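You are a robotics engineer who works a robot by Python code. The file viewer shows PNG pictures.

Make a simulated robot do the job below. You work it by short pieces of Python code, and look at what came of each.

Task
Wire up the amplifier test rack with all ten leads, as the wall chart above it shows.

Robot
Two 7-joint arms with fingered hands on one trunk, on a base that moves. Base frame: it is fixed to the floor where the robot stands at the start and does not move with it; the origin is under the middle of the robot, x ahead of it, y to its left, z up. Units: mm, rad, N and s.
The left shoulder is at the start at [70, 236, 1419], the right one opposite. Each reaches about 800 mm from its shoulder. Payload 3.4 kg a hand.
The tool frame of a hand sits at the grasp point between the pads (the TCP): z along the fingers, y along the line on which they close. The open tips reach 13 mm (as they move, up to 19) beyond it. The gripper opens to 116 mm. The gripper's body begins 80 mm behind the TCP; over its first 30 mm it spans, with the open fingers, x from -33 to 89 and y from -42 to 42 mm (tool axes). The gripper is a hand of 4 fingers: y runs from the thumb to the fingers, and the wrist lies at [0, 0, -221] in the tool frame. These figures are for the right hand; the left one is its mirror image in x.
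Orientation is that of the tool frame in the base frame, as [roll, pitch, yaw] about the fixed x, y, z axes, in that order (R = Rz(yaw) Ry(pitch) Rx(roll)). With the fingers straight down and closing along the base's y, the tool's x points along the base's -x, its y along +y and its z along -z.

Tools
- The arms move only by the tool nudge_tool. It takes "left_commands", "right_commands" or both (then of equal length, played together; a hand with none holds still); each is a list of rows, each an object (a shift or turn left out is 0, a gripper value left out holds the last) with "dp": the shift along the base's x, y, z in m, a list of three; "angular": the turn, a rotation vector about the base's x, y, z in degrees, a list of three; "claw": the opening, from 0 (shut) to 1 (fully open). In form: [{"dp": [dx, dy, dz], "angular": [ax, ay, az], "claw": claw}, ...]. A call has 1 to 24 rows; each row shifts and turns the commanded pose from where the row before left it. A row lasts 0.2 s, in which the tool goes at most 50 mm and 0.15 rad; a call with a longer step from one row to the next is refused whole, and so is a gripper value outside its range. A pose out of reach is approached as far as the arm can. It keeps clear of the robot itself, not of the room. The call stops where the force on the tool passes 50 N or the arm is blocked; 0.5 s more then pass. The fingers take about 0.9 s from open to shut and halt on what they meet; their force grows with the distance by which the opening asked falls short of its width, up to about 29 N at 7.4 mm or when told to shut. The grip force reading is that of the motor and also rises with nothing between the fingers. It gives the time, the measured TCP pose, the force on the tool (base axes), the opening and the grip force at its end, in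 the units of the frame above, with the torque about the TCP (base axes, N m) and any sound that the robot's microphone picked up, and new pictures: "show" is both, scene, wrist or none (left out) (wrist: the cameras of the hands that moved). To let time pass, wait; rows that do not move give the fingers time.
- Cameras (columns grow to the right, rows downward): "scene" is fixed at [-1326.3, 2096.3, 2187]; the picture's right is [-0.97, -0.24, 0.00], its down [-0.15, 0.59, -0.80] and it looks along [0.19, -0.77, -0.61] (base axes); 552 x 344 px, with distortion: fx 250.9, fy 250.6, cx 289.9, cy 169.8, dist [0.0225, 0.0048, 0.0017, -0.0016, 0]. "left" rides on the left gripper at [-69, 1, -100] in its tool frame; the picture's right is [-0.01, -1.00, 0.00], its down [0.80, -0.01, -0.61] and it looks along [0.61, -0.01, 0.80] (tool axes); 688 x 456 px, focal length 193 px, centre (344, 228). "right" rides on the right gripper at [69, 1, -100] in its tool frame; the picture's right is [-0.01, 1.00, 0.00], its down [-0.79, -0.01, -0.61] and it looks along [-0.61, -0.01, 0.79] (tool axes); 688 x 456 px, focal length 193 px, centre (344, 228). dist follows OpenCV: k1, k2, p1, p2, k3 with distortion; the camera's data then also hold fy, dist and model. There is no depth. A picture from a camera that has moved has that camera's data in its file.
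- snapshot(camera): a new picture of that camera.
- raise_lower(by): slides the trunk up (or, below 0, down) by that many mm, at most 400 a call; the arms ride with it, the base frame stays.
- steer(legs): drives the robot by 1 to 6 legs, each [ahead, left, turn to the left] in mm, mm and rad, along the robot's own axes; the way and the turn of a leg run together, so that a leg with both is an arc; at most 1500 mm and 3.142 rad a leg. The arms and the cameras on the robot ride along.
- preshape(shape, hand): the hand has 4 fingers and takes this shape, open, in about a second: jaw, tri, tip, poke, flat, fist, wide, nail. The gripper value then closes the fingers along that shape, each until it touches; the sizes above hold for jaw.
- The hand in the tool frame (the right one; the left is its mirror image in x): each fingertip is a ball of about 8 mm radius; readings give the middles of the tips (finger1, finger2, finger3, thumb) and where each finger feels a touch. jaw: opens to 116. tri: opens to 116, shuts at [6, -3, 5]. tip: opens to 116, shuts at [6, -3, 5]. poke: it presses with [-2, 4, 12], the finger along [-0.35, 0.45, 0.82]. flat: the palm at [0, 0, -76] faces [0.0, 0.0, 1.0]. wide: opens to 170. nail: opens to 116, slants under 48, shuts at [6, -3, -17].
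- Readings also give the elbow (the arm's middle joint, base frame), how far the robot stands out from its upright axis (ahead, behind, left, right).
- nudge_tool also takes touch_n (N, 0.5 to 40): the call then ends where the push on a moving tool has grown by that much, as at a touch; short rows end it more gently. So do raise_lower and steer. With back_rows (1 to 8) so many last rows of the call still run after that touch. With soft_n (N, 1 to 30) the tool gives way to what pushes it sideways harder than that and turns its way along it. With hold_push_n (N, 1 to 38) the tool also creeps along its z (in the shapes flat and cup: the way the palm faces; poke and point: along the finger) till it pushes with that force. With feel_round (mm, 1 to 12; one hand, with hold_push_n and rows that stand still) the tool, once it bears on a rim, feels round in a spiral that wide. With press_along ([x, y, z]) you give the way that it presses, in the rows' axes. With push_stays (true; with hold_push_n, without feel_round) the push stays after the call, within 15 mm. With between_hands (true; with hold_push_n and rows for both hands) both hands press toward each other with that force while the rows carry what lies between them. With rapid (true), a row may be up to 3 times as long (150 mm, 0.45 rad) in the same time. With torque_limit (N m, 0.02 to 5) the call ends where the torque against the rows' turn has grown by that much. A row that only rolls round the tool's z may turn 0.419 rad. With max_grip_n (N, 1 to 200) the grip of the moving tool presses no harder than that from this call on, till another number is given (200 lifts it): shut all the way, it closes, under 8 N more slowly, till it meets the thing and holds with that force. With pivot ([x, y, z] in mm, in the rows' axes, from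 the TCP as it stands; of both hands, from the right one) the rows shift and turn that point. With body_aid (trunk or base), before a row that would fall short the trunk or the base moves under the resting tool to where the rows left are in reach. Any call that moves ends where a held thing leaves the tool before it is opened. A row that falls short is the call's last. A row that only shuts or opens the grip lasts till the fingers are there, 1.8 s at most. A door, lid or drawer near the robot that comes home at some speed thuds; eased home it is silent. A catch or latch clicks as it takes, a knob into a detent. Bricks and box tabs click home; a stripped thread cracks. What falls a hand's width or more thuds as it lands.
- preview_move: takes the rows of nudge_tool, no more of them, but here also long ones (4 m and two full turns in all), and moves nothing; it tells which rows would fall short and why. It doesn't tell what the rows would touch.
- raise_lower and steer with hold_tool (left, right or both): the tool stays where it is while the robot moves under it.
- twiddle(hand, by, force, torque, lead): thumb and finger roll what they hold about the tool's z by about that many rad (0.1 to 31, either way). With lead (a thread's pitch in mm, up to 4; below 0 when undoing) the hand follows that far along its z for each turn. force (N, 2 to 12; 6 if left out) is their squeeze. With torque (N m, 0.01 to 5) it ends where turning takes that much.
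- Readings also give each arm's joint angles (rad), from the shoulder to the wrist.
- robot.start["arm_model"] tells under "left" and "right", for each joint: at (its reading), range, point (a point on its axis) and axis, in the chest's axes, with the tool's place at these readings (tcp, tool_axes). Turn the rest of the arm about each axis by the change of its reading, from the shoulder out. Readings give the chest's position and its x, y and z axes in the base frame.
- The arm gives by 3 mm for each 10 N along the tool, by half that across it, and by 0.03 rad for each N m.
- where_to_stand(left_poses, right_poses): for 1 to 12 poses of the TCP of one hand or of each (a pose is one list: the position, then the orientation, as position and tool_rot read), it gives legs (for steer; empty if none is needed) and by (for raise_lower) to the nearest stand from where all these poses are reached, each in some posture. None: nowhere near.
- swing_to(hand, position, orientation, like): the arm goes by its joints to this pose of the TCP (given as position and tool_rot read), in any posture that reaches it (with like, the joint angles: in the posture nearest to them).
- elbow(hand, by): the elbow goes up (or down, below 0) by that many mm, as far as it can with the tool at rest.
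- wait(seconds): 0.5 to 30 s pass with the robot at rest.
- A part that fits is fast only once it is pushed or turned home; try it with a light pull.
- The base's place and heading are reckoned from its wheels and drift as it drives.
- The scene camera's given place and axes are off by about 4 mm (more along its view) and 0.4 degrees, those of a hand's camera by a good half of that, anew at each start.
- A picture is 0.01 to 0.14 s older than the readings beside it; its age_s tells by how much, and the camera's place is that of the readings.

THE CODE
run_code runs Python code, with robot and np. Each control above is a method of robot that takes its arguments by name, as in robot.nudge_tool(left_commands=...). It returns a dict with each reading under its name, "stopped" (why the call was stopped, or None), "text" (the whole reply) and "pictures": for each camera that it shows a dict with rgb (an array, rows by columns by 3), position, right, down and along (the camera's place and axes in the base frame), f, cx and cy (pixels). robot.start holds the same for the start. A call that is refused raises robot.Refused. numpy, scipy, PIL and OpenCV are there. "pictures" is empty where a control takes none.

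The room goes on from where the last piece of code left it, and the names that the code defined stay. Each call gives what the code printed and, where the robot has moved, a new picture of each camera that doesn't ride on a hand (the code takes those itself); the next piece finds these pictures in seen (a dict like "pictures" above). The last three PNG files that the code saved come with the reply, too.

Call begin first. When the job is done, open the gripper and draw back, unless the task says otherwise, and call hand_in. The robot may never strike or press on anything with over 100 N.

Request:
begin()

```text
The code runs in /workdir/runs/start0.
time_s: 0.0
left_position: [506.2, 246.2, 1161.1]
left_tool_rot: [3.14, -0.002, -3.141]
left_wrist_force: [-0.6, 0.5, 0.7]
left_torque: [0.0, -0.02, 0.02]
left_width: 115.8
left_grip_force: 0.0
left_shape: jaw
left_fingertips: [[-19.7, 65.9, 5.5], [19.0, 65.9, 4.8], [19.3, -65.9, 5.7], [-19.5, -66.1, 5.4]]
left_joint angles: [1.143, 0.845, -1.112, 1.646, -1.843, 1.716, -0.855]
left_elbow: [259.5, 424.2, 1349.8]
right_position: [380.8, -152.0, 989.6]
right_tool_rot: [-3.142, -0.003, -3.141]
right_wrist_force: [1.1, -0.1, -0.6]
right_torque: [0.04, 0.01, -0.02]
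right_width: 115.9
right_grip_force: 0.0
right_shape: jaw
right_fingertips: [[19.1, 66.0, 4.9], [-18.8, 66.2, 4.8], [-19.1, -66.2, 5.1], [19.1, -65.9, 5.2]]
right_joint angles: [0.143, 0.379, -0.553, 1.904, 0.408, -1.806, -0.929]
right_elbow: [133.6, -324.3, 1163.7]
trunk travel left (down, up): [-926.0, 14.0]
robot x, y, heading: [-2.6, 2.2, 0.001]
stands out: [602.0, 263.0, 499.0, 392.0]
chest position: [4.0, 1.1, 1418.7]
chest axes: [[1.0, 0.0, -0.0024], [0.0, 1.0, -0.0005], [0.0024, 0.0005, 1.0]]
at 0 s; pictures: scene
```

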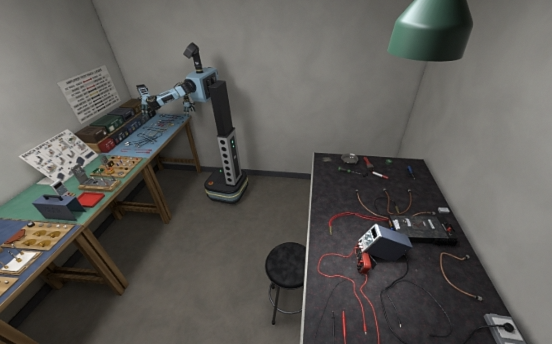

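```python
import numpy as np, cv2
from PIL import Image
print({k:v for k,v in robot.start.items() if k not in ('pictures','text')})
def save(p,name,s=1):
    im=Image.fromarray(p['rgb']); 
    if s!=1: im=im.resize((int(im.width*s),int(im.height*s)),Image.BICUBIC)
    im.save(name)
for c in ['scene','left','right']:
    r=robot.snapshot(camera=c)
    p=r['pictures'][c]
    print(c,{k:v for k,v in p.items() if k!='rgb'})
    save(p,c+'.png',2 if c!='scene' else 3)
```

```text
{'stopped': None, 'time_s': 0.0, 'left_position': [506.2, 246.2, 1161.1], 'left_tool_rot': [3.14, -0.002, -3.141], 'left_wrist_force': [-0.6, 0.5, 0.7], 'left_torque': [0.0, -0.02, 0.02], 'left_width': 115.8, 'left_grip_force': 0.0, 'left_shape': 'jaw', 'left_fingertips': [[-19.7, 65.9, 5.5], [19.0, 65.9, 4.8], [19.3, -65.9, 5.7], [-19.5, -66.1, 5.4]], 'left_joint angles': [1.143, 0.845, -1.112, 1.646, -1.843, 1.716, -0.855], 'left_elbow': [259.5, 424.2, 1349.8], 'right_position': [380.8, -152.0, 989.6], 'right_tool_rot': [-3.142, -0.003, -3.141], 'right_wrist_force': [1.1, -0.1, -0.6], 'right_torque': [0.04, 0.01, -0.02], 'right_width': 115.9, 'right_grip_force': 0.0, 'right_shape': 'jaw', 'right_fingertips': [[19.1, 66.0, 4.9], [-18.8, 66.2, 4.8], [-19.1, -66.2, 5.1], [19.1, -65.9, 5.2]], 'right_joint angles': [0.143, 0.379, -0.553, 1.904, 0.408, -1.806, -0.929], 'right_elbow': [133.6, -324.3, 1163.7], 'trunk travel left (down, up)': [-926.0, 14.0], 'robot x, y, heading': [-2.6, 2.2, 0.001], 'stands out': [602.0, 263.0, 499.0, 392.0], 'chest position': [4.0, 1.1, 1418.7], 'chest axes': [[1.0, 0.0, -0.0024], [0.0, 1.0, -0.0005], [0.0024, 0.0005, 1.0]], 'arm_model': {'left': {'at': [1.14319, 0.84509, -1.11212, 1.6455, -1.84307, 1.71531, -0.85521], 'range': [[-1.15192, 2.96706], [-0.40143, 2.56563],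 [-2.56563, 2.56563], [0.03491, 2.51327], [-2.86234, 2.86234], [-2.00713, 2.00713], [-3.00197, 3.00197]], 'point': [[66.5, 168.5, 0.3], [66.5, 235.4, 0.4], [116.1, 296.8, -22.1], [254.6, 423.0, -70.8], [346.1, 380.0, -64.1], [500.1, 246.0, -33.8], [500.3, 246.0, -88.8]], 'axis': [[0.0, -1.0, -0.0005], [0.4124, -0.0004, 0.911], [-0.6046, -0.7481, 0.2734], [-0.0681, -0.2934, -0.9536], [-0.7463, 0.6493, -0.1465], [0.6561, 0.7547, 0.0029], [-0.0038, -0.0005, 1.0]], 'slides': [False, False, False, False, False, False, False], 'tcp': [501.0, 246.1, -255.3], 'tool_axes': [[-1.0, 0.0001, -0.0038], [0.0001, 1.0, 0.0005], [0.0038, 0.0005, -1.0]]}, 'right': {'at': [0.14399, 0.37804, -0.55292, 1.90398, 0.40771, -1.80711, -0.92886], 'range': [[-1.15192, 2.96706], [-0.40143, 2.56563], [-2.56563, 2.56563], [0.03491, 2.51327], [-2.86234, 2.86234], [-2.00713, 2.00713], [-3.00197, 3.00197]], 'point': [[66.5, -169.9, 0.2], [66.5, -236.8, 0.1], [77.7, -267.0, -75.3], [128.6, -323.6, -253.3], [215.9, -272.5, -255.8], [376.5, -152.4, -206.9], [376.7, -152.4, -261.9]], 'axis': [[0.0, -1.0, -0.0005], [-0.9893, 0.0001, -0.1459], [0.1356, -0.3686, -0.9196], [0.4737, -0.7911, 0.3869], [0.778, 0.5818, 0.2371], [0.5985, -0.8011, 0.0019], [0.0036, 0.0004, -1.0]], 'slides': [False, False, False, False, False, False, False], 'tcp': [377.3, -152.3, -428.3], 'tool_axes': [[-1.0, 0.0002, -0.0036], [0.0002, 1.0, 0.0004], [0.0036, 0.0004, -1.0]]}}}
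scene {'position': array([-1326.3,  2096.3,  2187. ]), 'right': array([-0.97  , -0.2432,  0.    ]), 'down': array([-0.1474,  0.5879, -0.7954]), 'along': array([ 0.1934, -0.7715, -0.6061]), 'f': 250.9, 'cx': 289.9, 'cy': 169.8, 'fy': 250.6, 'dist': array([ 0.0225,  0.0048,  0.0017, -0.0016,  0.    ]), 'model': 'radial', 'age_s': 0.084}
left {'position': array([ 575.8,  248.5, 1261.7]), 'right': array([ 9.4e-03, -1.0e+00, -5.0e-04]), 'down': array([-0.7939, -0.0078,  0.6079]), 'along': array([-0.6079, -0.0053, -0.7939]), 'f': 193.1, 'cx': 344.0, 'cy': 228.0, 'age_s': 0.096}
right {'position': array([ 313.7, -150.6, 1088.9]), 'right': array([9.4e-03, 1.0e+00, 6.0e-04]), 'down': array([ 0.7956, -0.0079,  0.6058]), 'along': array([ 0.6057, -0.0053, -0.7956]), 'f': 193.1, 'cx': 344.0, 'cy': 228.0, 'age_s': 0.08}
at 0 s; pictures: scene.png, left.png, right.png
```

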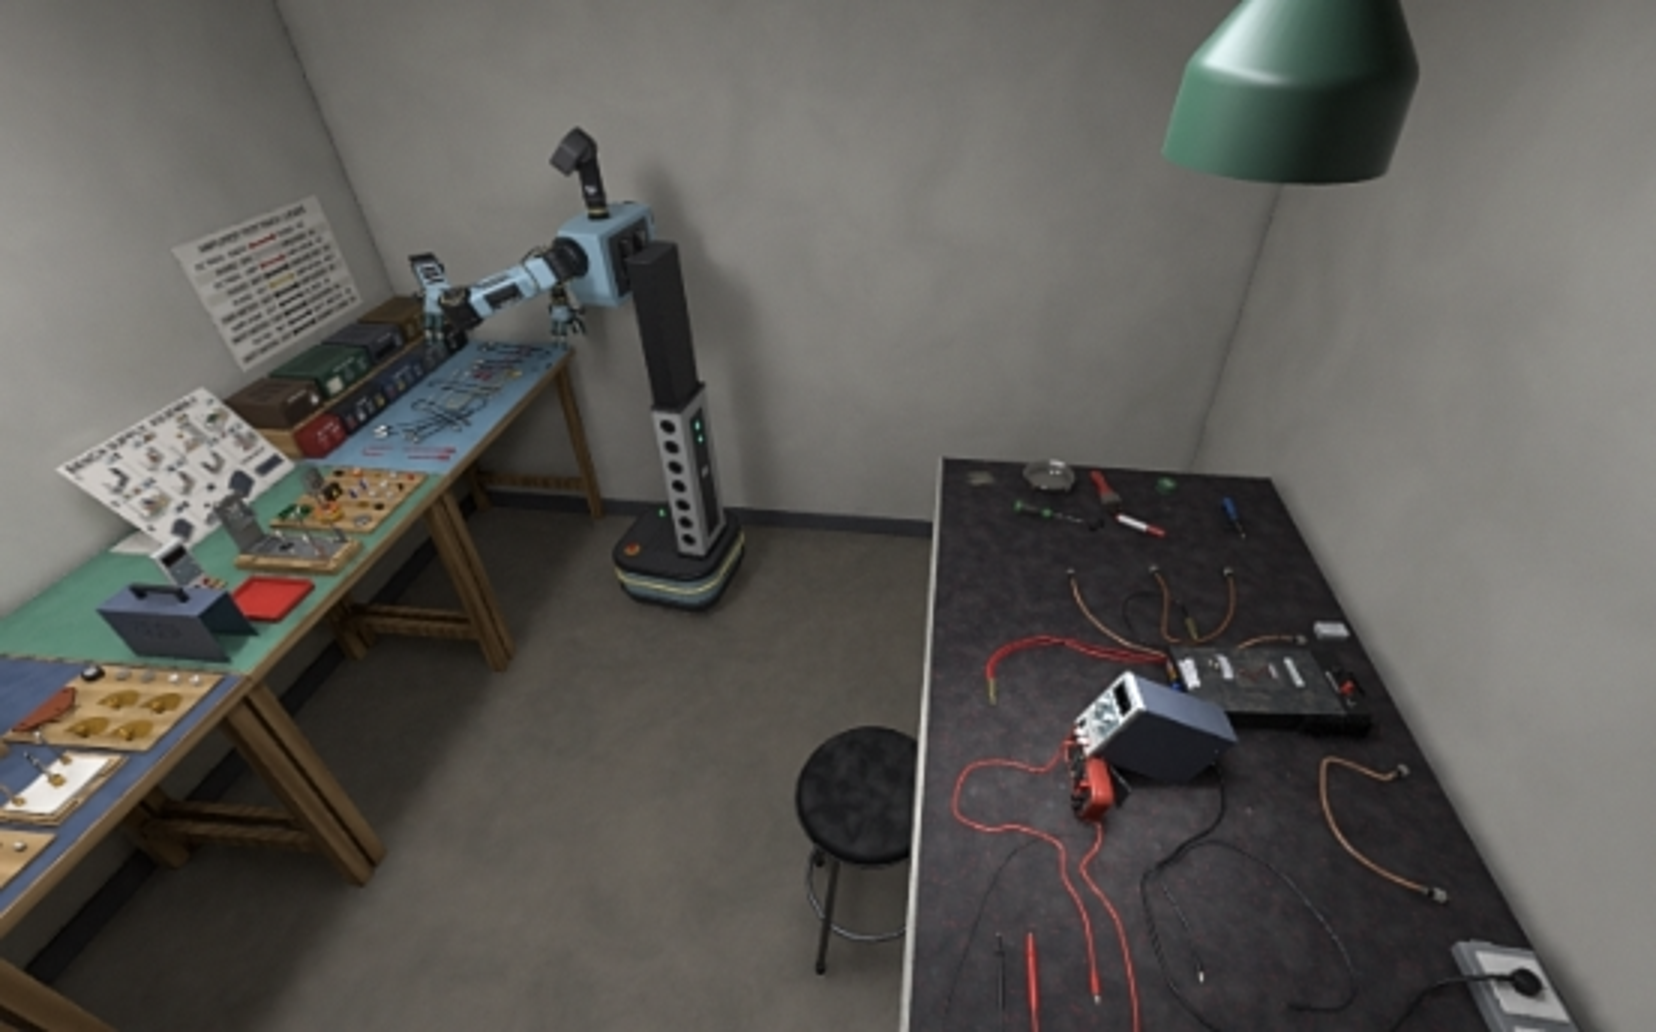

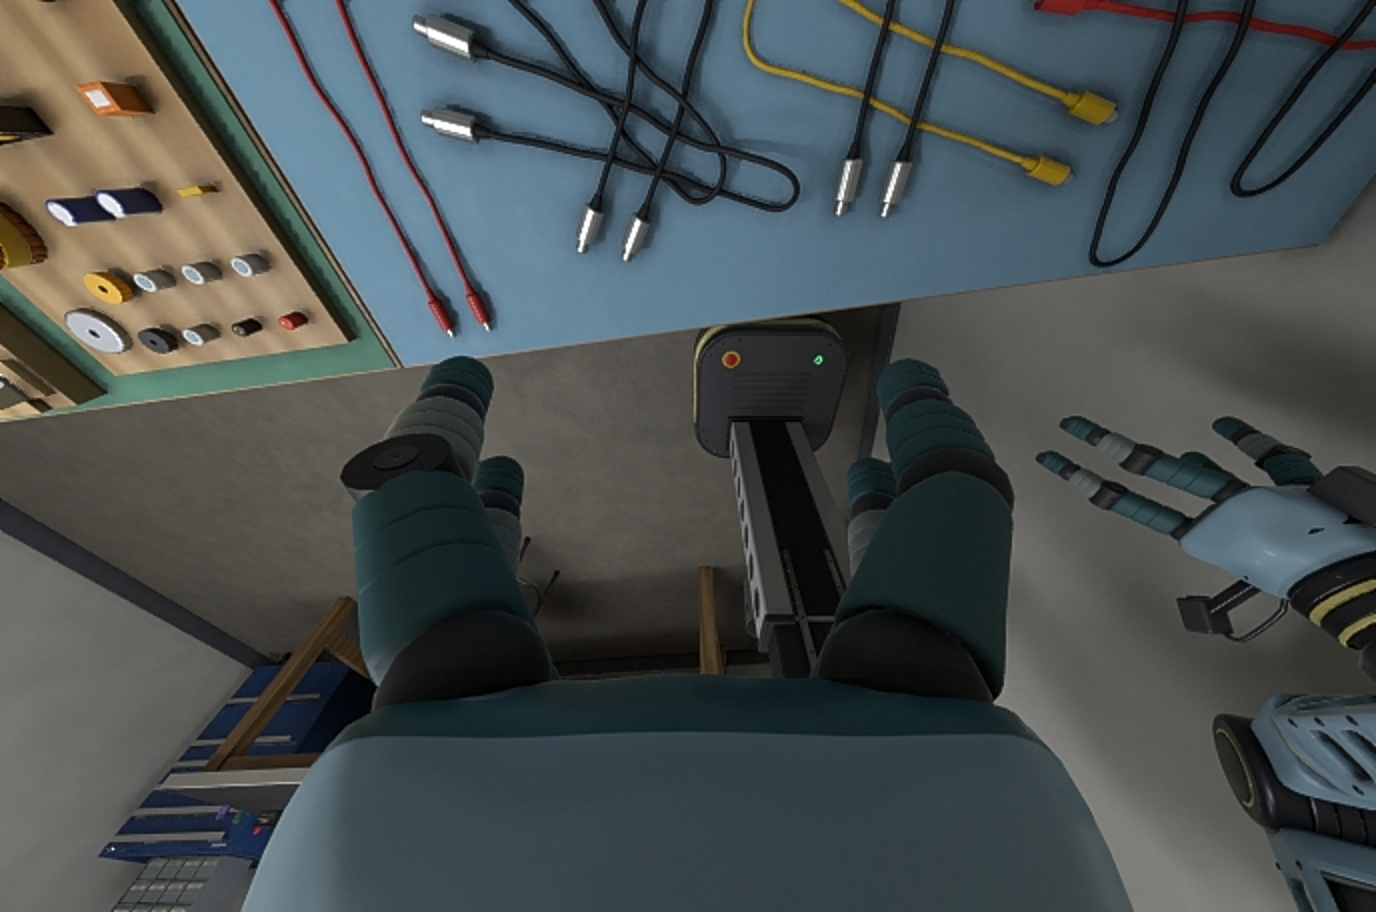

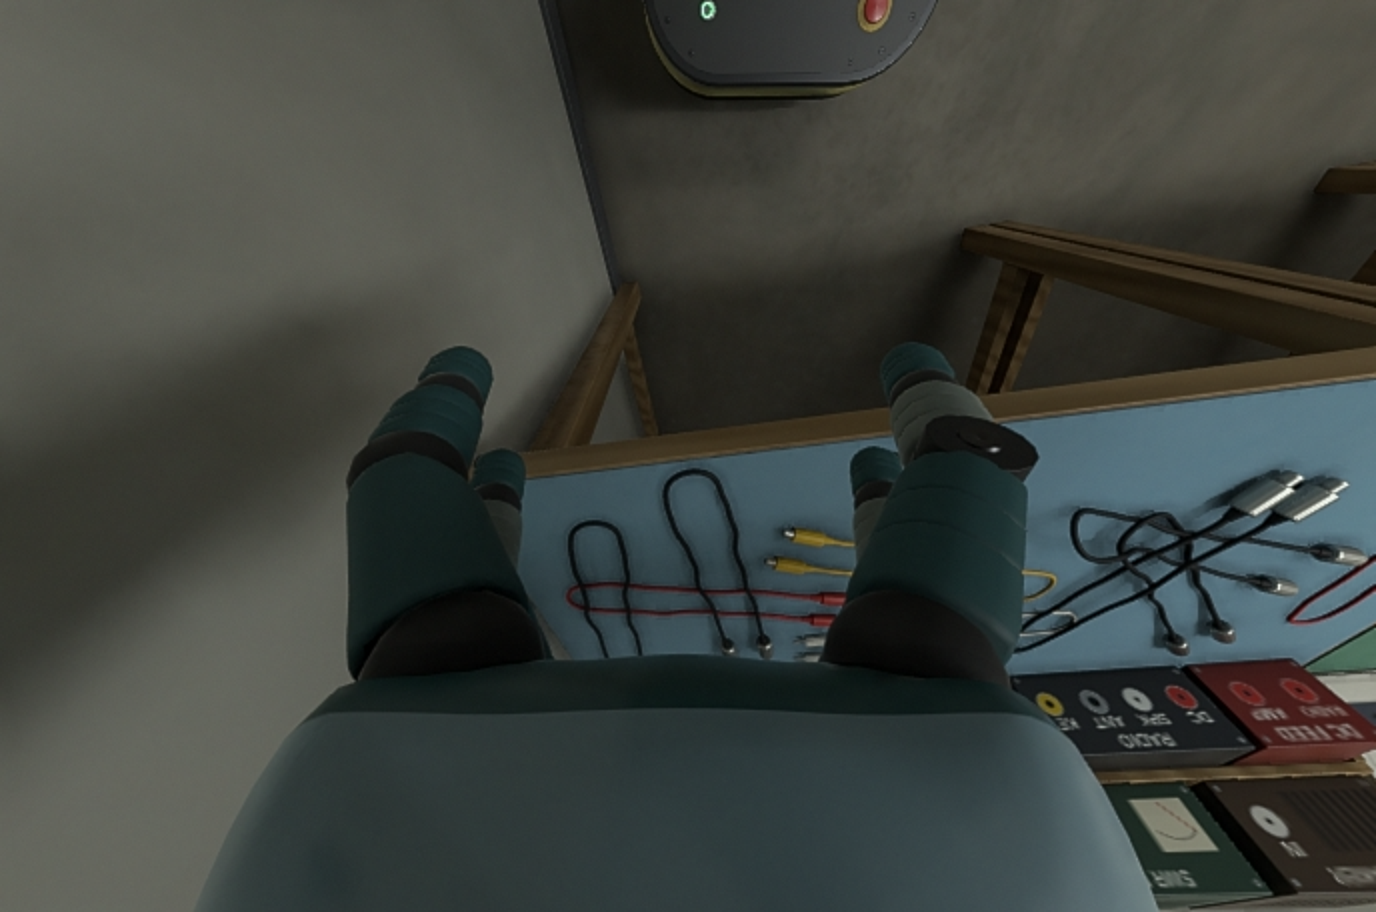

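```python
from scipy.spatial.transform import Rotation as Rot
np.set_printoptions(precision=2,suppress=True,linewidth=150)
def ray(p,u,v):
    if 'dist' in p:
        K=np.array([[p['f'],0,p['cx']],[0,p['fy'],p['cy']],[0,0,1]])
        x,y=cv2.undistortPoints(np.array([[[u,v]]],float),K,p['dist'])[0,0]
    else:
        x,y=(u-p['cx'])/p['f'],(v-p['cy'])/p['f']
    d=p['along']+x*p['right']+y*p['down']
    return np.array(p['position'],float),d/np.linalg.norm(d)
def onz(p,u,v,z):
    o,d=ray(p,u,v); return o+d*(z-o[2])/d[2]
def tri(rays):
    A=np.zeros((3,3));b=np.zeros(3)
    for o,d in rays:
        M=np.eye(3)-np.outer(d,d);A+=M;b+=M@o
    X=np.linalg.solve(A,b)
    return X,[float(np.linalg.norm(np.cross(X-o,d))) for o,d in rays]
def proj(p,X):
    X=np.asarray(X,float);d=X-p['position']
    z=d@p['along']
    return np.stack([p['cx']+p['f']*(d@p['right'])/z,p['cy']+p['f']*(d@p['down'])/z],-1)
P={c:robot.snapshot(camera=c)['pictures'][c] for c in ['scene','left','right']}
L,R_,S=P['left'],P['right'],P['scene']
# yellow plugs
print(tri([ray(L,1068/2,175/2),ray(R_,788/2,536/2)]))
print(tri([ray(L,1113/2,112/2),ray(R_,771/2,565/2)]))
print(tri([ray(L,1103/2,266/2),ray(R_,693/2,470/2)]))
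```

```text
(array([569.53, -66.6 , 866.42]), [0.7239324263512146, 0.7239324263510163])
(array([608.53, -76.69, 867.1 ]), [0.5876550815988939, 0.5876550815988101])
(array([ 500.26, -147.77,  860.18]), [1.0586298168854875, 1.0586298168854578])
at 0 s; pictures: none, as the robot has not moved
```

```python
for uv in [(400,367),(900,302),(1318,245),(1376,175),(180,0)]:
    print('L',uv,onz(L,uv[0]/2,uv[1]/2,858))
for uv in [(530,478),(1376,378),(1015,678),(1190,665),(1295,660),(560,655)]:
    print('R',uv,onz(R_,uv[0]/2,uv[1]/2,858))
for uv in [(572,347),(447,474),(300,457),(470,342),(245,676)]:
    print('S',uv,onz(S,uv[0]/3,uv[1]/3,858))
print(robot.preview_move(left_commands=[{'dp':[0,0,0.1],'angular':[0,-60,0]}]))
```

```text
L (400, 367) [389.02 569.44 858.  ]
L (900, 302) [464.35  33.86 858.  ]
L (1318, 245) [ 518.9  -336.29  858.  ]
L (1376, 175) [ 571.39 -332.72  858.  ]
L (180, 0) [660.53 600.98 858.  ]
R (530, 478) [ 509.98 -276.42  858.  ]
R (1376, 378) [429.99 297.09 858.  ]
R (1015, 678) [867.1  281.83 858.  ]
R (1190, 665) [832.12 487.38 858.  ]
R (1295, 660) [819.97 609.36 858.  ]
R (560, 655) [ 797.1  -313.31  858.  ]
S (572, 347) [ 526.93 -355.77  858.  ]
S (447, 474) [402.72 544.19 858.  ]
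S (300, 457) [906.21 572.71 858.  ]
S (470, 342) [ 948.36 -294.43  858.  ]
S (245, 676) [ 294.69 1331.84  858.  ]
{'stopped': None, 'text': 'every row is in reach\nleft fingertips at the last pose, as now bent (base frame): [[519.0, 313.0, 1276.0], [500.0, 313.0, 1243.0], [500.0, 181.0, 1243.0], [519.0, 181.0, 1276.0]]', 'every row is in reach': '', 'left fingertips at the last pose, as now bent (base frame)': [[519.0, 313.0, 1276.0], [500.0, 313.0, 1243.0], [500.0, 181.0, 1243.0], [519.0, 181.0, 1276.0]], 'pictures': {}}
at 0 s; pictures: scene
```

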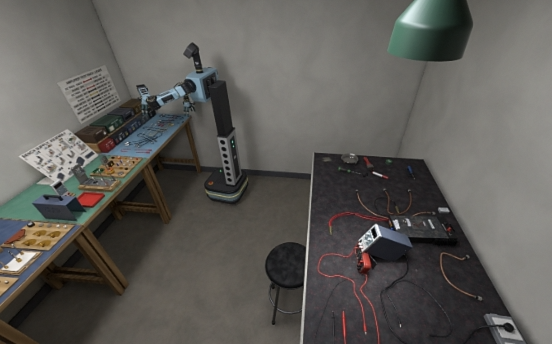

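```python
for uv in [(555,0),(625,290)]:
    print('R floor',uv,onz(R_,uv[0]/2,uv[1]/2,0))
ST=dict(robot.start)
def upd(r):
    for k,v in r.items():
        if k not in('pictures',): ST[k]=v
    return r
def pose(h):
    return np.array(ST[h+'_position'],float), Rot.from_euler('xyz',ST[h+'_tool_rot']).as_matrix()
def rows_between(p0,R0,p1,R1,step=40,astep=0.13,claw=None,nmin=1):
    dp=np.asarray(p1,float)-p0
    rv=Rot.from_matrix(R1@R0.T).as_rotvec()
    n=int(max(nmin,np.ceil(np.linalg.norm(dp)/step),np.ceil(np.linalg.norm(rv)/astep)))
    rows=[]
    for i in range(n):
        r={'dp':(dp/n/1000).tolist(),'angular':np.degrees(rv/n).tolist()}
        if claw is not None: r['claw']=claw
        rows.append(r)
    return rows
def brief(r,h):
    print(h,'t',r.get('time_s'),'stop',r.get('stopped'),'p',r.get(h+'_position'),'rot',r.get(h+'_tool_rot'),'F',r.get(h+'_wrist_force'),'T',r.get(h+'_torque'),'w',r.get(h+'_width'),'g',r.get(h+'_grip_force'))
def nud(h,rows,**kw):
    r=None
    for i in range(0,len(rows),24):
        r=upd(robot.nudge_tool(**{h+'_commands':rows[i:i+24]},**kw))
        if r['stopped']: break
    return r
def goto(h,p=None,R=None,step=40,astep=0.13,claw=None,q=False,**kw):
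    p0,R0=pose(h)
    if p is None: p=p0
    if R is None: R=R0
    r=nud(h,rows_between(p0,R0,p,R,step,astep,claw),**kw)
    if not q or r['stopped']: brief(r,h)
    return r
def prev(h,p,R):
    p0,R0=pose(h)
    rows=rows_between(p0,R0,p,R,60,0.2)
    if len(rows)>24: rows=rows_between(p0,R0,p,R,200,0.4)
    print(robot.preview_move(**{h+'_commands':rows})['text'])
def snap(c,name=None,s=2):
    p=robot.snapshot(camera=c)['pictures'][c]
    if name: save(p,name,s)
    return p
def Ry(d): return Rot.from_euler('y',d,degrees=True).as_matrix()
def Rz(d): return Rot.from_euler('z',d,degrees=True).as_matrix()
def Rx(d): return Rot.from_euler('x',d,degrees=True).as_matrix()
DOWN=np.diag([-1.,1,-1])
prev('left',[640,246,1330],Rz(8)@Ry(-115)@DOWN)
```

```text
R floor (555, 0) [  70.91 -395.86    0.  ]
R floor (625, 290) [ 584.04 -320.76    0.  ]
left hand would fall short: row 7, 8, 9, 10, 11 (row 7: joint 5 at its end (1 is at the shoulder); short by 19.0 mm and 0.175 rad; another posture of the arm reaches the last pose; with body_aid the robot looks for a place from which the rows are in reach)
left fingertips at the last pose, as now bent (base frame): [[627.0, 312.0, 1350.0], [643.0, 314.0, 1316.0], [661.0, 183.0, 1316.0], [645.0, 181.0, 1350.0]]
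at 0 s; pictures: scene
```

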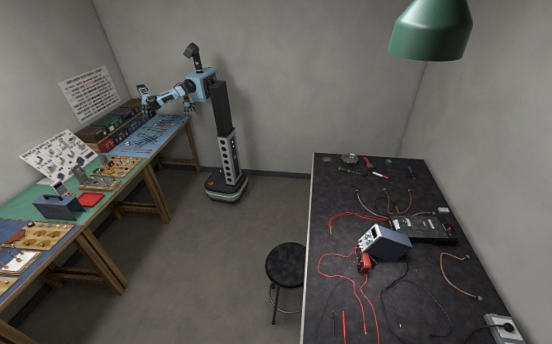

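```python
AM=robot.start['arm_model']
def fk_chest(h,q):
    m=AM[h]; R=np.eye(3); t=np.zeros(3); pts=[];axs=[]
    for i in range(7):
        a=np.array(m['axis'][i]);a=a/np.linalg.norm(a);p=np.array(m['point'][i])
        pts.append(R@p+t);axs.append(R@a)
        Ri=Rot.from_rotvec(a*(q[i]-m['at'][i])).as_matrix()
        t=R@(p-Ri@p)+t; R=R@Ri
    return R@np.array(m['tcp'])+t, R@np.array(m['tool_axes']).T, np.array(pts), np.array(axs)
def chest():
    return np.array(ST['chest position'],float), np.array(ST['chest axes'],float).T
def fk(h,q,ch=None):
    c,C=ch or chest()
    p,R,pts,ax=fk_chest(h,q)
    return C@p+c, C@R, pts@C.T+c, ax@C.T
def ik(h,p,R,q0,ch=None,it=80,center=0.0):
    q=np.array(q0,float); rg=np.array(AM[h]['range'])
    for k in range(it):
        pp,RR,pts,ax=fk(h,q,ch)
        e=np.r_[(p-pp)/300,Rot.from_matrix(R@RR.T).as_rotvec()]
        J=np.vstack([np.cross(ax,pp-pts).T/300,ax.T])
        Ji=J.T@np.linalg.inv(J@J.T+1e-3*np.eye(6))
        dq=Ji@e
        if center and k<it-15:
            u=(q-rg.mean(1))/(0.5*(rg[:,1]-rg[:,0]))
            dq+=(np.eye(7)-np.linalg.pinv(J)@J)@(-center*u**3)
        n=np.abs(dq).max()
        if n>0.3: dq*=0.3/n
        q=np.clip(q+dq,rg[:,0]+0.02,rg[:,1]-0.02)
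        if np.linalg.norm(e)<1e-4 and not center: break
    pp,RR,pts,ax=fk(h,q,ch)
    err=np.linalg.norm(p-pp)+300*np.linalg.norm(Rot.from_matrix(R@RR.T).as_rotvec())
    marg=np.minimum(q-rg[:,0],rg[:,1]-q).min()
    return q,err,marg,pts
def iks(h,p,R,ch=None,n=30,show=True):
    rg=np.array(AM[h]['range']);rs=np.random.RandomState(0);out=[]
    for i in range(n):
        q,err,m,pts=ik(h,np.asarray(p,float),R,rs.uniform(rg[:,0],rg[:,1]),ch,center=0.3)
        if err<2 and not any(np.abs(q-o[0]).max()<0.3 for o in out): out.append((q,m,pts[3]))
    out.sort(key=lambda o:-o[1])
    if show:
        for o in out: print(o[0],round(o[1],2),'elbow',o[2])
    return out
for h in ('left','right'):
    print(fk(h,ST[h+'_joint angles'])[0],fk(h,ST[h+'_joint angles'])[2][3])
r=upd(robot.steer(legs=[[-20,130,0.0],[0,0,0.143]]))
print(r['text'])
```

```text
[ 504.18  246.99 1162.07] [ 258.43  424.05 1347.04]
[ 380.   -151.65  989.18] [ 131.73 -322.87 1165.27]
time_s: 2.2
left_position: [446.2, 443.5, 1160.9]
left_tool_rot: [3.138, 0.0, -2.995]
left_wrist_force: [0.2, 0.0, 0.0]
left_torque: [-0.01, -0.01, 0.0]
left_width: 115.8
left_grip_force: 0.0
left_shape: jaw
left_fingertips: [[-19.7, 65.9, 5.5], [19.0, 65.9, 4.8], [19.3, -65.9, 5.7], [-19.5, -66.1, 5.4]]
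left_joint angles: [1.143, 0.845, -1.112, 1.644, -1.843, 1.716, -0.857]
left_elbow: [173.9, 582.0, 1350.3]
right_position: [380.9, 30.1, 988.3]
right_tool_rot: [3.14, -0.003, -2.998]
right_wrist_force: [0.3, 0.6, 0.4]
right_torque: [0.03, 0.04, -0.01]
right_width: 115.9
right_grip_force: 0.0
right_shape: jaw
right_fingertips: [[19.1, 66.0, 4.9], [-18.8, 66.2, 4.8], [-19.1, -66.2, 5.1], [19.1, -65.9, 5.2]]
right_joint angles: [0.145, 0.377, -0.553, 1.901, 0.408, -1.808, -0.929]
right_elbow: [159.9, -174.0, 1165.9]
trunk travel left (down, up): [-926.0, 14.0]
robot x, y, heading: [-17.1, 127.7, 0.147]
stands out: [603.0, 263.0, 496.0, 394.0]
chest position: [-15.3, 126.9, 1417.6]
chest axes: [[0.9894, 0.145, -0.0029], [-0.145, 0.9894, 0.0018], [0.0031, -0.0013, 1.0]]
at 2 s; pictures: scene
```

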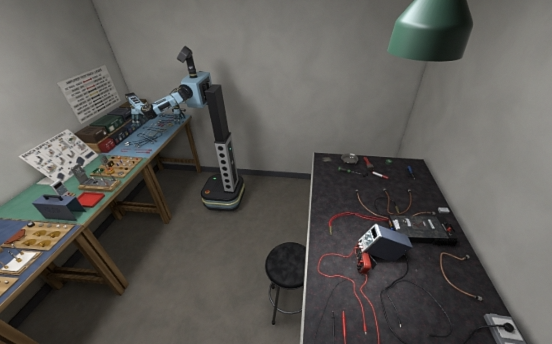

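```python
B=Rz(8.2)
def pose(h):
    return B.T@np.array(ST[h+'_position'],float), B.T@Rot.from_euler('xyz',ST[h+'_tool_rot']).as_matrix()
def chest():
    return B.T@np.array(ST['chest position'],float), B.T@np.array(ST['chest axes'],float).T
def row(dp=(0,0,0),rv=(0,0,0),claw=None):
    r={'dp':(B@np.asarray(dp,float)/1000).tolist(),'angular':np.degrees(B@np.asarray(rv,float)).tolist()}
    if claw is not None: r['claw']=float(claw)
    return r
def rows_between(p0,R0,p1,R1,step=40,astep=0.13,claw=None,nmin=1):
    dp=np.asarray(p1,float)-p0
    rv=Rot.from_matrix(R1@R0.T).as_rotvec()
    n=int(max(nmin,np.ceil(np.linalg.norm(dp)/step),np.ceil(np.linalg.norm(rv)/astep)))
    return [row(dp/n,rv/n,claw) for i in range(n)]
def force(h): return B.T@np.array(ST[h+'_wrist_force'])
def torque(h): return B.T@np.array(ST[h+'_torque'])
def brief(r,h):
    p,R=pose(h)
    print(h,'t',r.get('time_s'),'stop',r.get('stopped'),'p',p.round(1),'z',R[:,2].round(3),'y',R[:,1].round(3),'F',force(h).round(1),'T',torque(h),'w',r.get(h+'_width'),'g',r.get(h+'_grip_force'),*[(k,v) for k,v in r.items() if 'sound' in k or 'touch' in k or 'hear' in k])
def tob(p):
    p=dict(p)
    for k in('position','right','down','along'): p[k]=B.T@np.array(p[k],float)
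    return p
def snap(c,name=None,s=2):
    p=tob(robot.snapshot(camera=c)['pictures'][c])
    if name: save(p,name,s)
    return p
def swing(h,p,R,like=None):
    kw={} if like is None else {'like':[float(x) for x in like]}
    r=upd(robot.swing_to(hand=h,position=(B@np.asarray(p,float)).tolist(),orientation=Rot.from_matrix(B@R).as_euler('xyz').tolist(),**kw))
    brief(r,h);print(ST[h+'_joint angles'],B.T@np.array(ST[h+'_elbow']));return r
print(pose('left'),pose('right'),chest())
o=iks('left',[650,250,1330],Ry(-115)@DOWN)
print();o=iks('left',[600,250,1100],DOWN)
print();o=iks('left',[750,250,950],Ry(-70)@DOWN)
print();o=iks('right',[750,-50,950],Ry(-70)@Rz(180)@DOWN)
print();o=iks('right',[750,-50,950],Ry(-70)@DOWN)
```

```text
(array([ 504.89,  375.32, 1160.9 ]), array([[-1., -0., -0.],
       [-0.,  1.,  0.],
       [-0.,  0., -1.]])) (array([381.3 , -24.54, 988.3 ]), array([[-1., -0., -0.],
       [-0.,  1.,  0.],
       [ 0.,  0., -1.]])) (array([   2.96,  127.78, 1417.6 ]), array([[ 1., -0.,  0.],
       [ 0.,  1., -0.],
       [-0.,  0.,  1.]]))
[ 0.41  0.24 -0.59  1.64  1.62  0.6   0.16] 0.64 elbow [ 197.86  413.17 1180.44]
[ 0.26 -0.1  -0.26  1.64  1.12  0.27  0.32] 0.3 elbow [ 164.24  329.12 1162.48]
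[ 1.03  0.6  -1.45  1.64 -1.02 -1.18 -2.75] 0.25 elbow [ 277.44  494.63 1296.11]
[ 0.23 -0.21 -0.17  1.64  0.74  0.18  0.6 ] 0.19 elbow [ 157.34  301.67 1165.16]
[ 0.29  0.01 -0.36  1.64 -1.8  -0.37 -2.94] 0.07 elbow [ 173.22  357.14 1163.78]

[ 1.43  0.22 -1.66  0.83 -1.59  1.39 -0.96] 0.62 elbow [ 338.71  397.1  1377.1 ]
[ 1.16  0.16 -1.01  0.83  0.95 -1.62  2.1 ] 0.39 elbow [ 326.04  383.94 1322.88]
[ 1.05  0.06 -0.66  0.83  0.6  -1.72  2.  ] 0.29 elbow [ 317.23  362.16 1300.03]
at 2 s; pictures: none, as the robot has not moved
```

```python
swing('left',[620,250,1330],Ry(-115)@DOWN,like=[0.41,0.24,-0.59,1.64,1.62,0.6,0.16])
p=snap('left','a.png')
```

```text
Traceback (most recent call last):
  File "code7", line 2, in <module>
    swing('left',[620,250,1330],Ry(-115)@DOWN,like=[0.41,0.24,-0.59,1.64,1.62,0.6,0.16])
    ~~~~~^^^^^^^^^^^^^^^^^^^^^^^^^^^^^^^^^^^^^^^^^^^^^^^^^^^^^^^^^^^^^^^^^^^^^^^^^^^^^^^
  File "code6", line 31, in swing
    r=upd(robot.swing_to(hand=h,position=(B@np.asarray(p,float)).tolist(),orientation=Rot.from_matrix(B@R).as_euler('xyz').tolist(),**kw))
          ~~~~~~~~~~~~~~^^^^^^^^^^^^^^^^^^^^^^^^^^^^^^^^^^^^^^^^^^^^^^^^^^^^^^^^^^^^^^^^^^^^^^^^^^^^^^^^^^^^^^^^^^^^^^^^^^^^^^^^^^^^^^^^^
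Refused: it found no way there; nothing moved
at 2 s; pictures: scene
```

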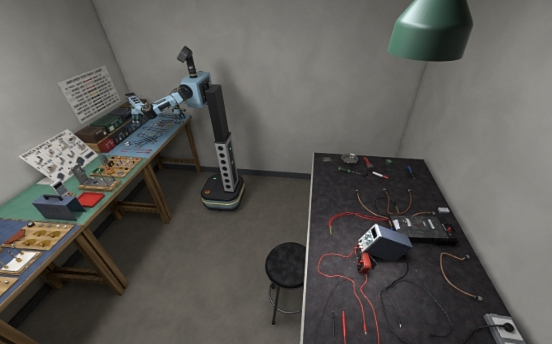

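```python
try:
    swing('left',[620,250,1330],Ry(-115)@DOWN)
except robot.Refused as e: print(e)
p=snap('left','a.png')
```

```text
it found no way there; nothing moved
at 2 s; pictures: scene, a.png
```

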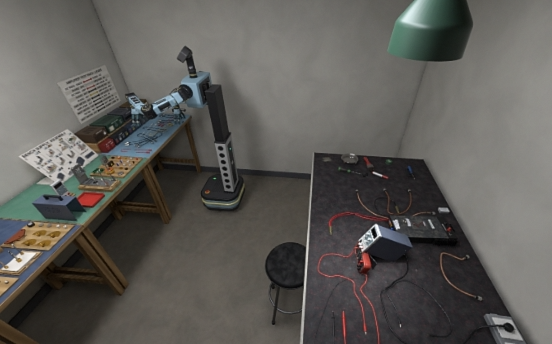

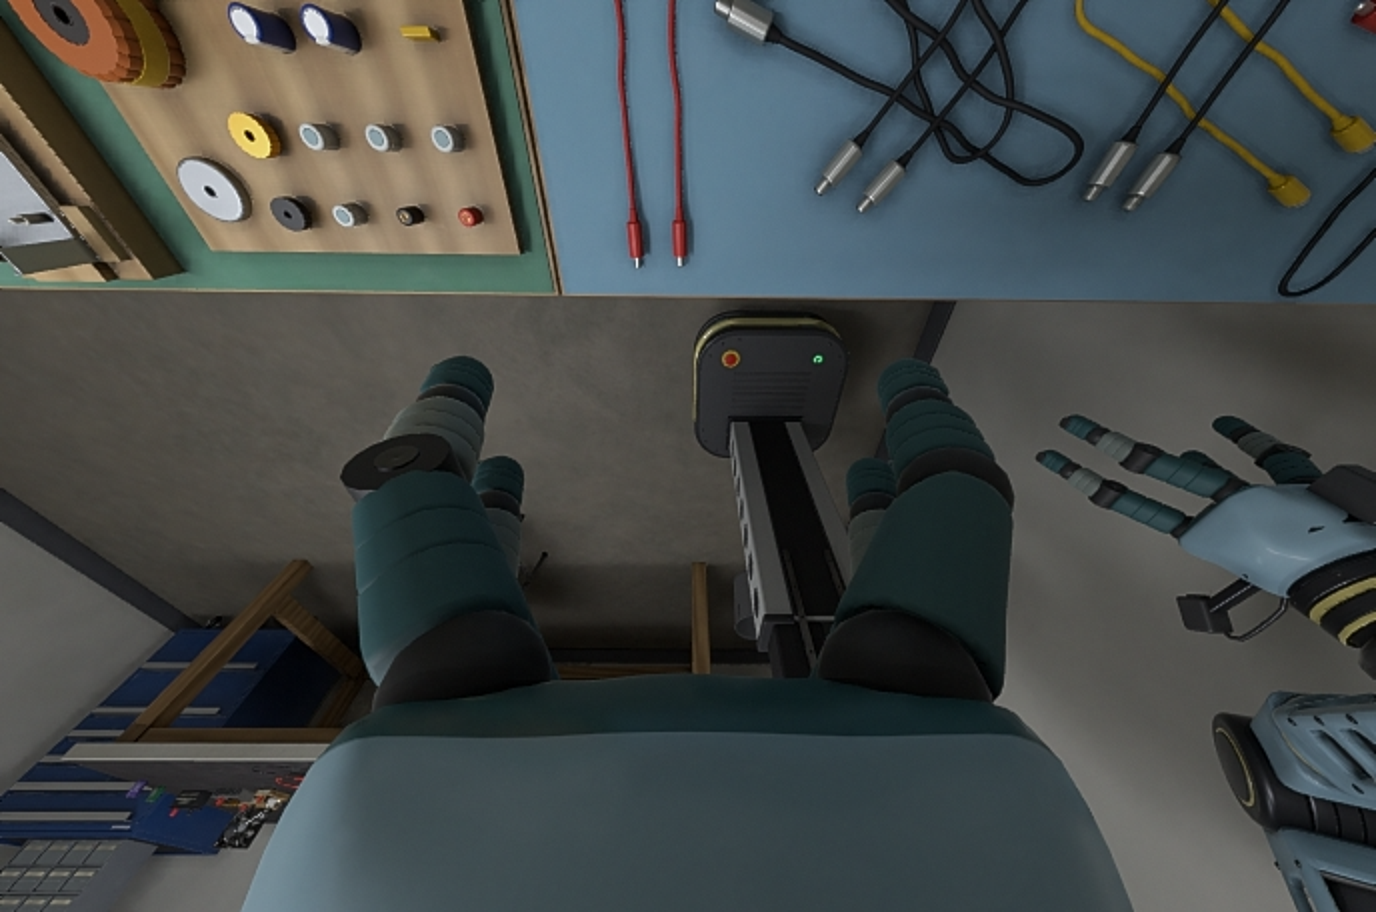

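```python
prev('left',[640,330,1200],Ry(-55)@DOWN)
goto('left',[640,330,1200],Ry(-55)@DOWN); print(ST['left_joint angles'])
p=snap('left','a.png')
prev('left',[700,330,1330],Ry(-100)@DOWN)
prev('left',[700,330,1400],Ry(-90)@DOWN)
```

```text
every row is in reach
left fingertips at the last pose, as now bent (base frame): [[590.0, 486.0, 1213.0], [569.0, 483.0, 1182.0], [587.0, 353.0, 1182.0], [609.0, 356.0, 1213.0]]
left t 4.9 stop None p [ 638.6  330.3 1200. ] z [ 0.82 -0.01 -0.57] y [ 0.01  1.   -0.  ] F [1.1 0.1 0.1] T [-0.02 -0.01  0.01] w 115.8 g 0.0
[1.005, 0.845, -1.162, 1.831, -2.744, 1.068, -0.485]
left hand would fall short: row 1, 2, 3, 4 (row 1: joint 5 at its end (1 is at the shoulder); short by 7.0 mm and 0.035 rad; another posture of the arm reaches the last pose; with body_aid the robot looks for a place from which the rows are in reach)
left fingertips at the last pose, as now bent (base frame): [[637.0, 493.0, 1350.0], [644.0, 494.0, 1313.0], [663.0, 363.0, 1313.0], [657.0, 362.0, 1350.0]]
left hand would fall short: row 2, 3, 4 (row 2: joint 5 at its end (1 is at the shoulder); short by 5.0 mm and 0.017 rad; another posture of the arm reaches the last pose; with body_aid the robot looks for a place from which the rows are in reach)
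left fingertips at the last pose, as now bent (base frame): [[641.0, 493.0, 1420.0], [641.0, 493.0, 1382.0], [660.0, 363.0, 1382.0], [660.0, 363.0, 1420.0]]
at 5 s; pictures: scene, a.png
```

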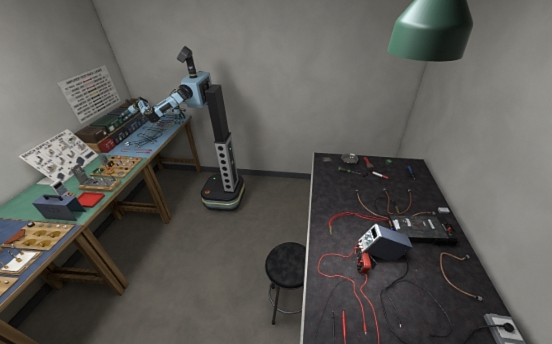

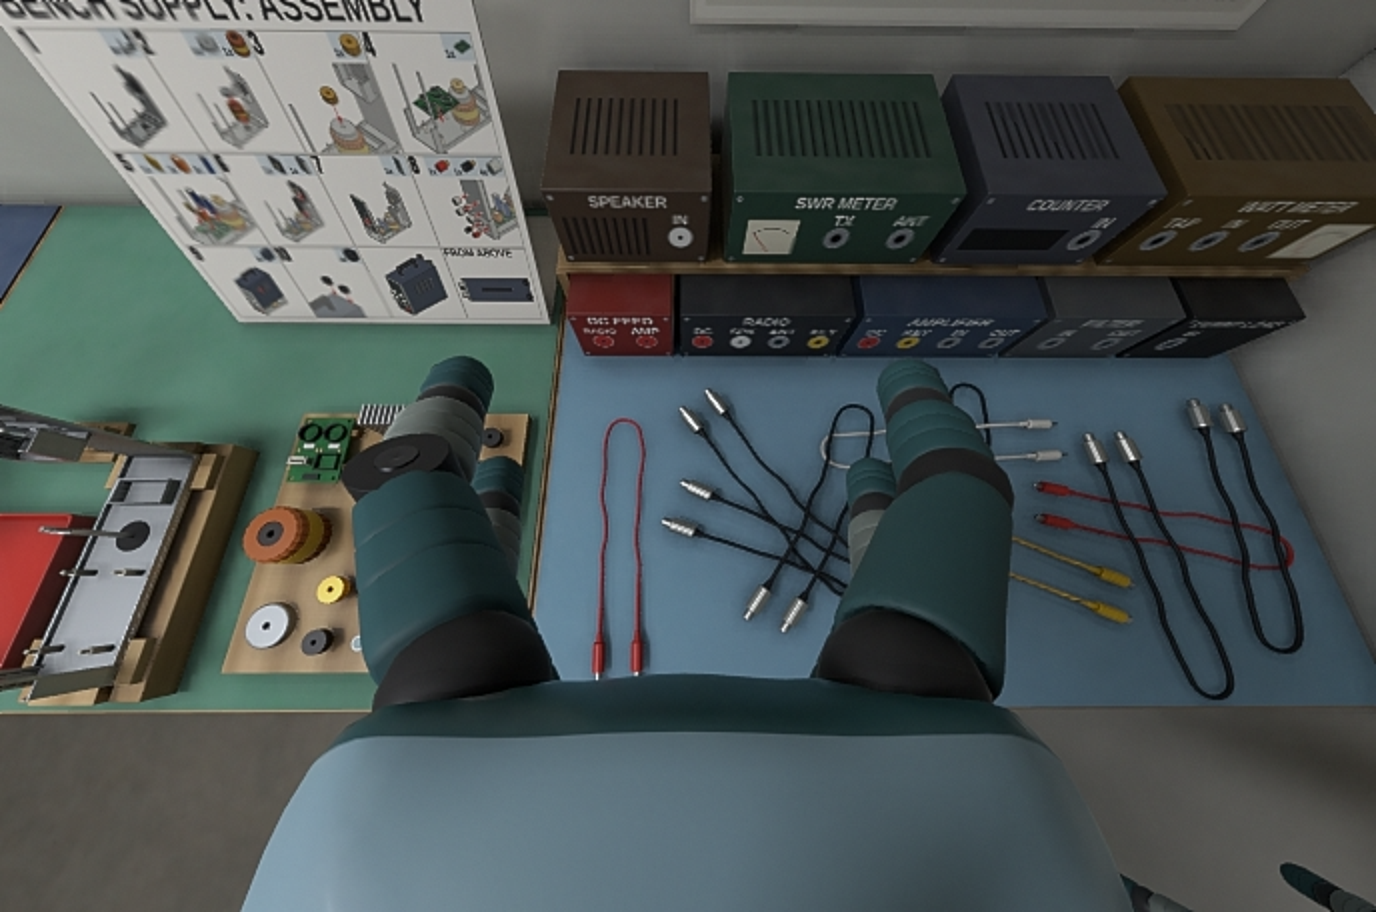

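```python
V1=p
q=ST['left_joint angles']
pp,RR,pts,ax=fk('left',q);print(pts,ax[4])
for yaw in(-20,-35,-50):
  for pit in (-90,-105):
    print(yaw,pit,ik('left',np.array([700,200,1400.]),Rz(yaw)@Ry(pit)@DOWN,q,center=0.1)[:3])
try:
    swing('left',[680,200,1380],Ry(-105)@DOWN,like=[0.7,0.24,-0.59,1.2,1.62,0.4,0.16])
    p=snap('left','a.png')
except robot.Refused as e: print(e)
```

```text
[[  68.37  297.34 1418.87]
 [  68.22  364.24 1418.95]
 [ 114.03  425.74 1389.69]
 [ 243.71  551.82 1320.67]
 [ 325.62  492.34 1316.44]
 [ 454.26  331.45 1328.91]
 [ 499.34  331.07 1297.42]] [-0.62  0.78 -0.06]
-20 -90 (array([ 0.73,  0.17, -0.42,  1.66, -2.84,  0.69, -1.31]), np.float64(51.551974501578236), np.float64(0.020000000000000018))
-20 -105 (array([ 0.55, -0.11, -0.18,  1.58, -2.72,  0.33, -1.93]), np.float64(4.0921102691951504e-13), np.float64(0.14031662397580247))
-35 -90 (array([ 0.97,  0.54, -0.76,  1.55, -2.32,  0.4 , -1.4 ]), np.float64(2.503732276011083e-13), np.float64(0.5444242521349048))
-35 -105 (array([ 0.82,  0.45, -0.68,  1.48, -2.02,  0.07, -1.86]), np.float64(1.8631405644953312e-13), np.float64(0.842047950783464))
-50 -90 (array([ 1.83,  0.65, -2.05,  1.33, -2.16, -0.38, -0.73]), np.float64(3.601496536471274e-13), np.float64(0.5162285476142356))
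-50 -105 (array([ 1.52,  0.66, -1.74,  1.26, -2.07, -0.54, -1.04]), np.float64(1.8385498798891077e-13), np.float64(0.7891927906047558))
left t 10.1 stop None p [ 680.6  199.3 1379.9] z [0.96 0.   0.26] y [-0.  1. -0.] F [-0.4  0.7  0.5] T [ 0.05  0.   -0.02] w 115.8 g 0.1
[1.578, 0.436, -1.881, 1.621, 2.745, 1.3, 0.417] [ 330.45  457.65 1415.6 ]
at 10 s; pictures: scene, a.png
```

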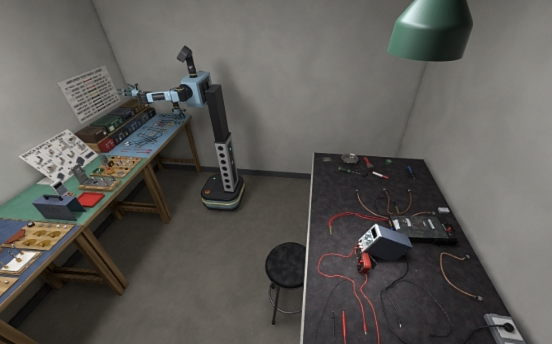

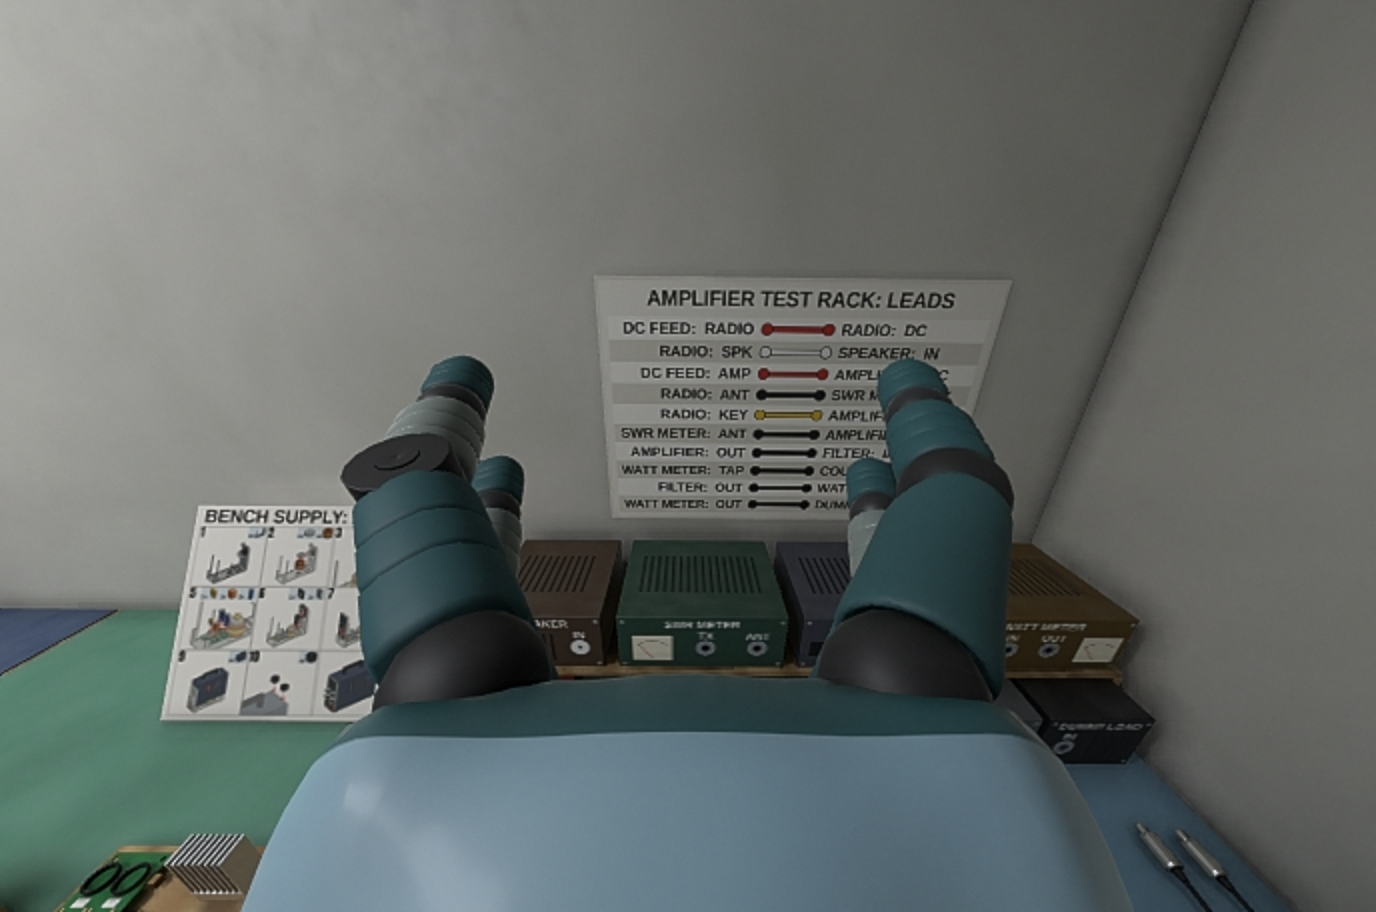

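```python
V2=p
prev('left',[760,150,1300],Rz(-15)@Ry(-88)@DOWN)
goto('left',[760,150,1300],Rz(-15)@Ry(-88)@DOWN);print(ST['left_joint angles'])
V3=snap('left','a.png')
def crop(p,box,s,name):
    im=Image.fromarray(p['rgb']).crop(box);im=im.resize((int(im.width*s),int(im.height*s)),Image.LANCZOS);im.save(name)
crop(V3,(150,0,540,220),4,'b.png')
```

```text
every row is in reach
left fingertips at the last pose, as now bent (base frame): [[744.0, 322.0, 1319.0], [742.0, 322.0, 1281.0], [726.0, 191.0, 1281.0], [728.0, 191.0, 1319.0]]
left t 11.6 stop None p [ 760.8  149.8 1300.3] z [ 0.96 -0.26 -0.04] y [ 0.26  0.96 -0.  ] F [ 0.5 -0.2  0.1] T [ 0.02 -0.    0.04] w 115.8 g 0.0
[1.433, 0.302, -1.717, 1.178, 2.845, 0.649, 0.33]
at 12 s; pictures: scene, a.png, b.png
```

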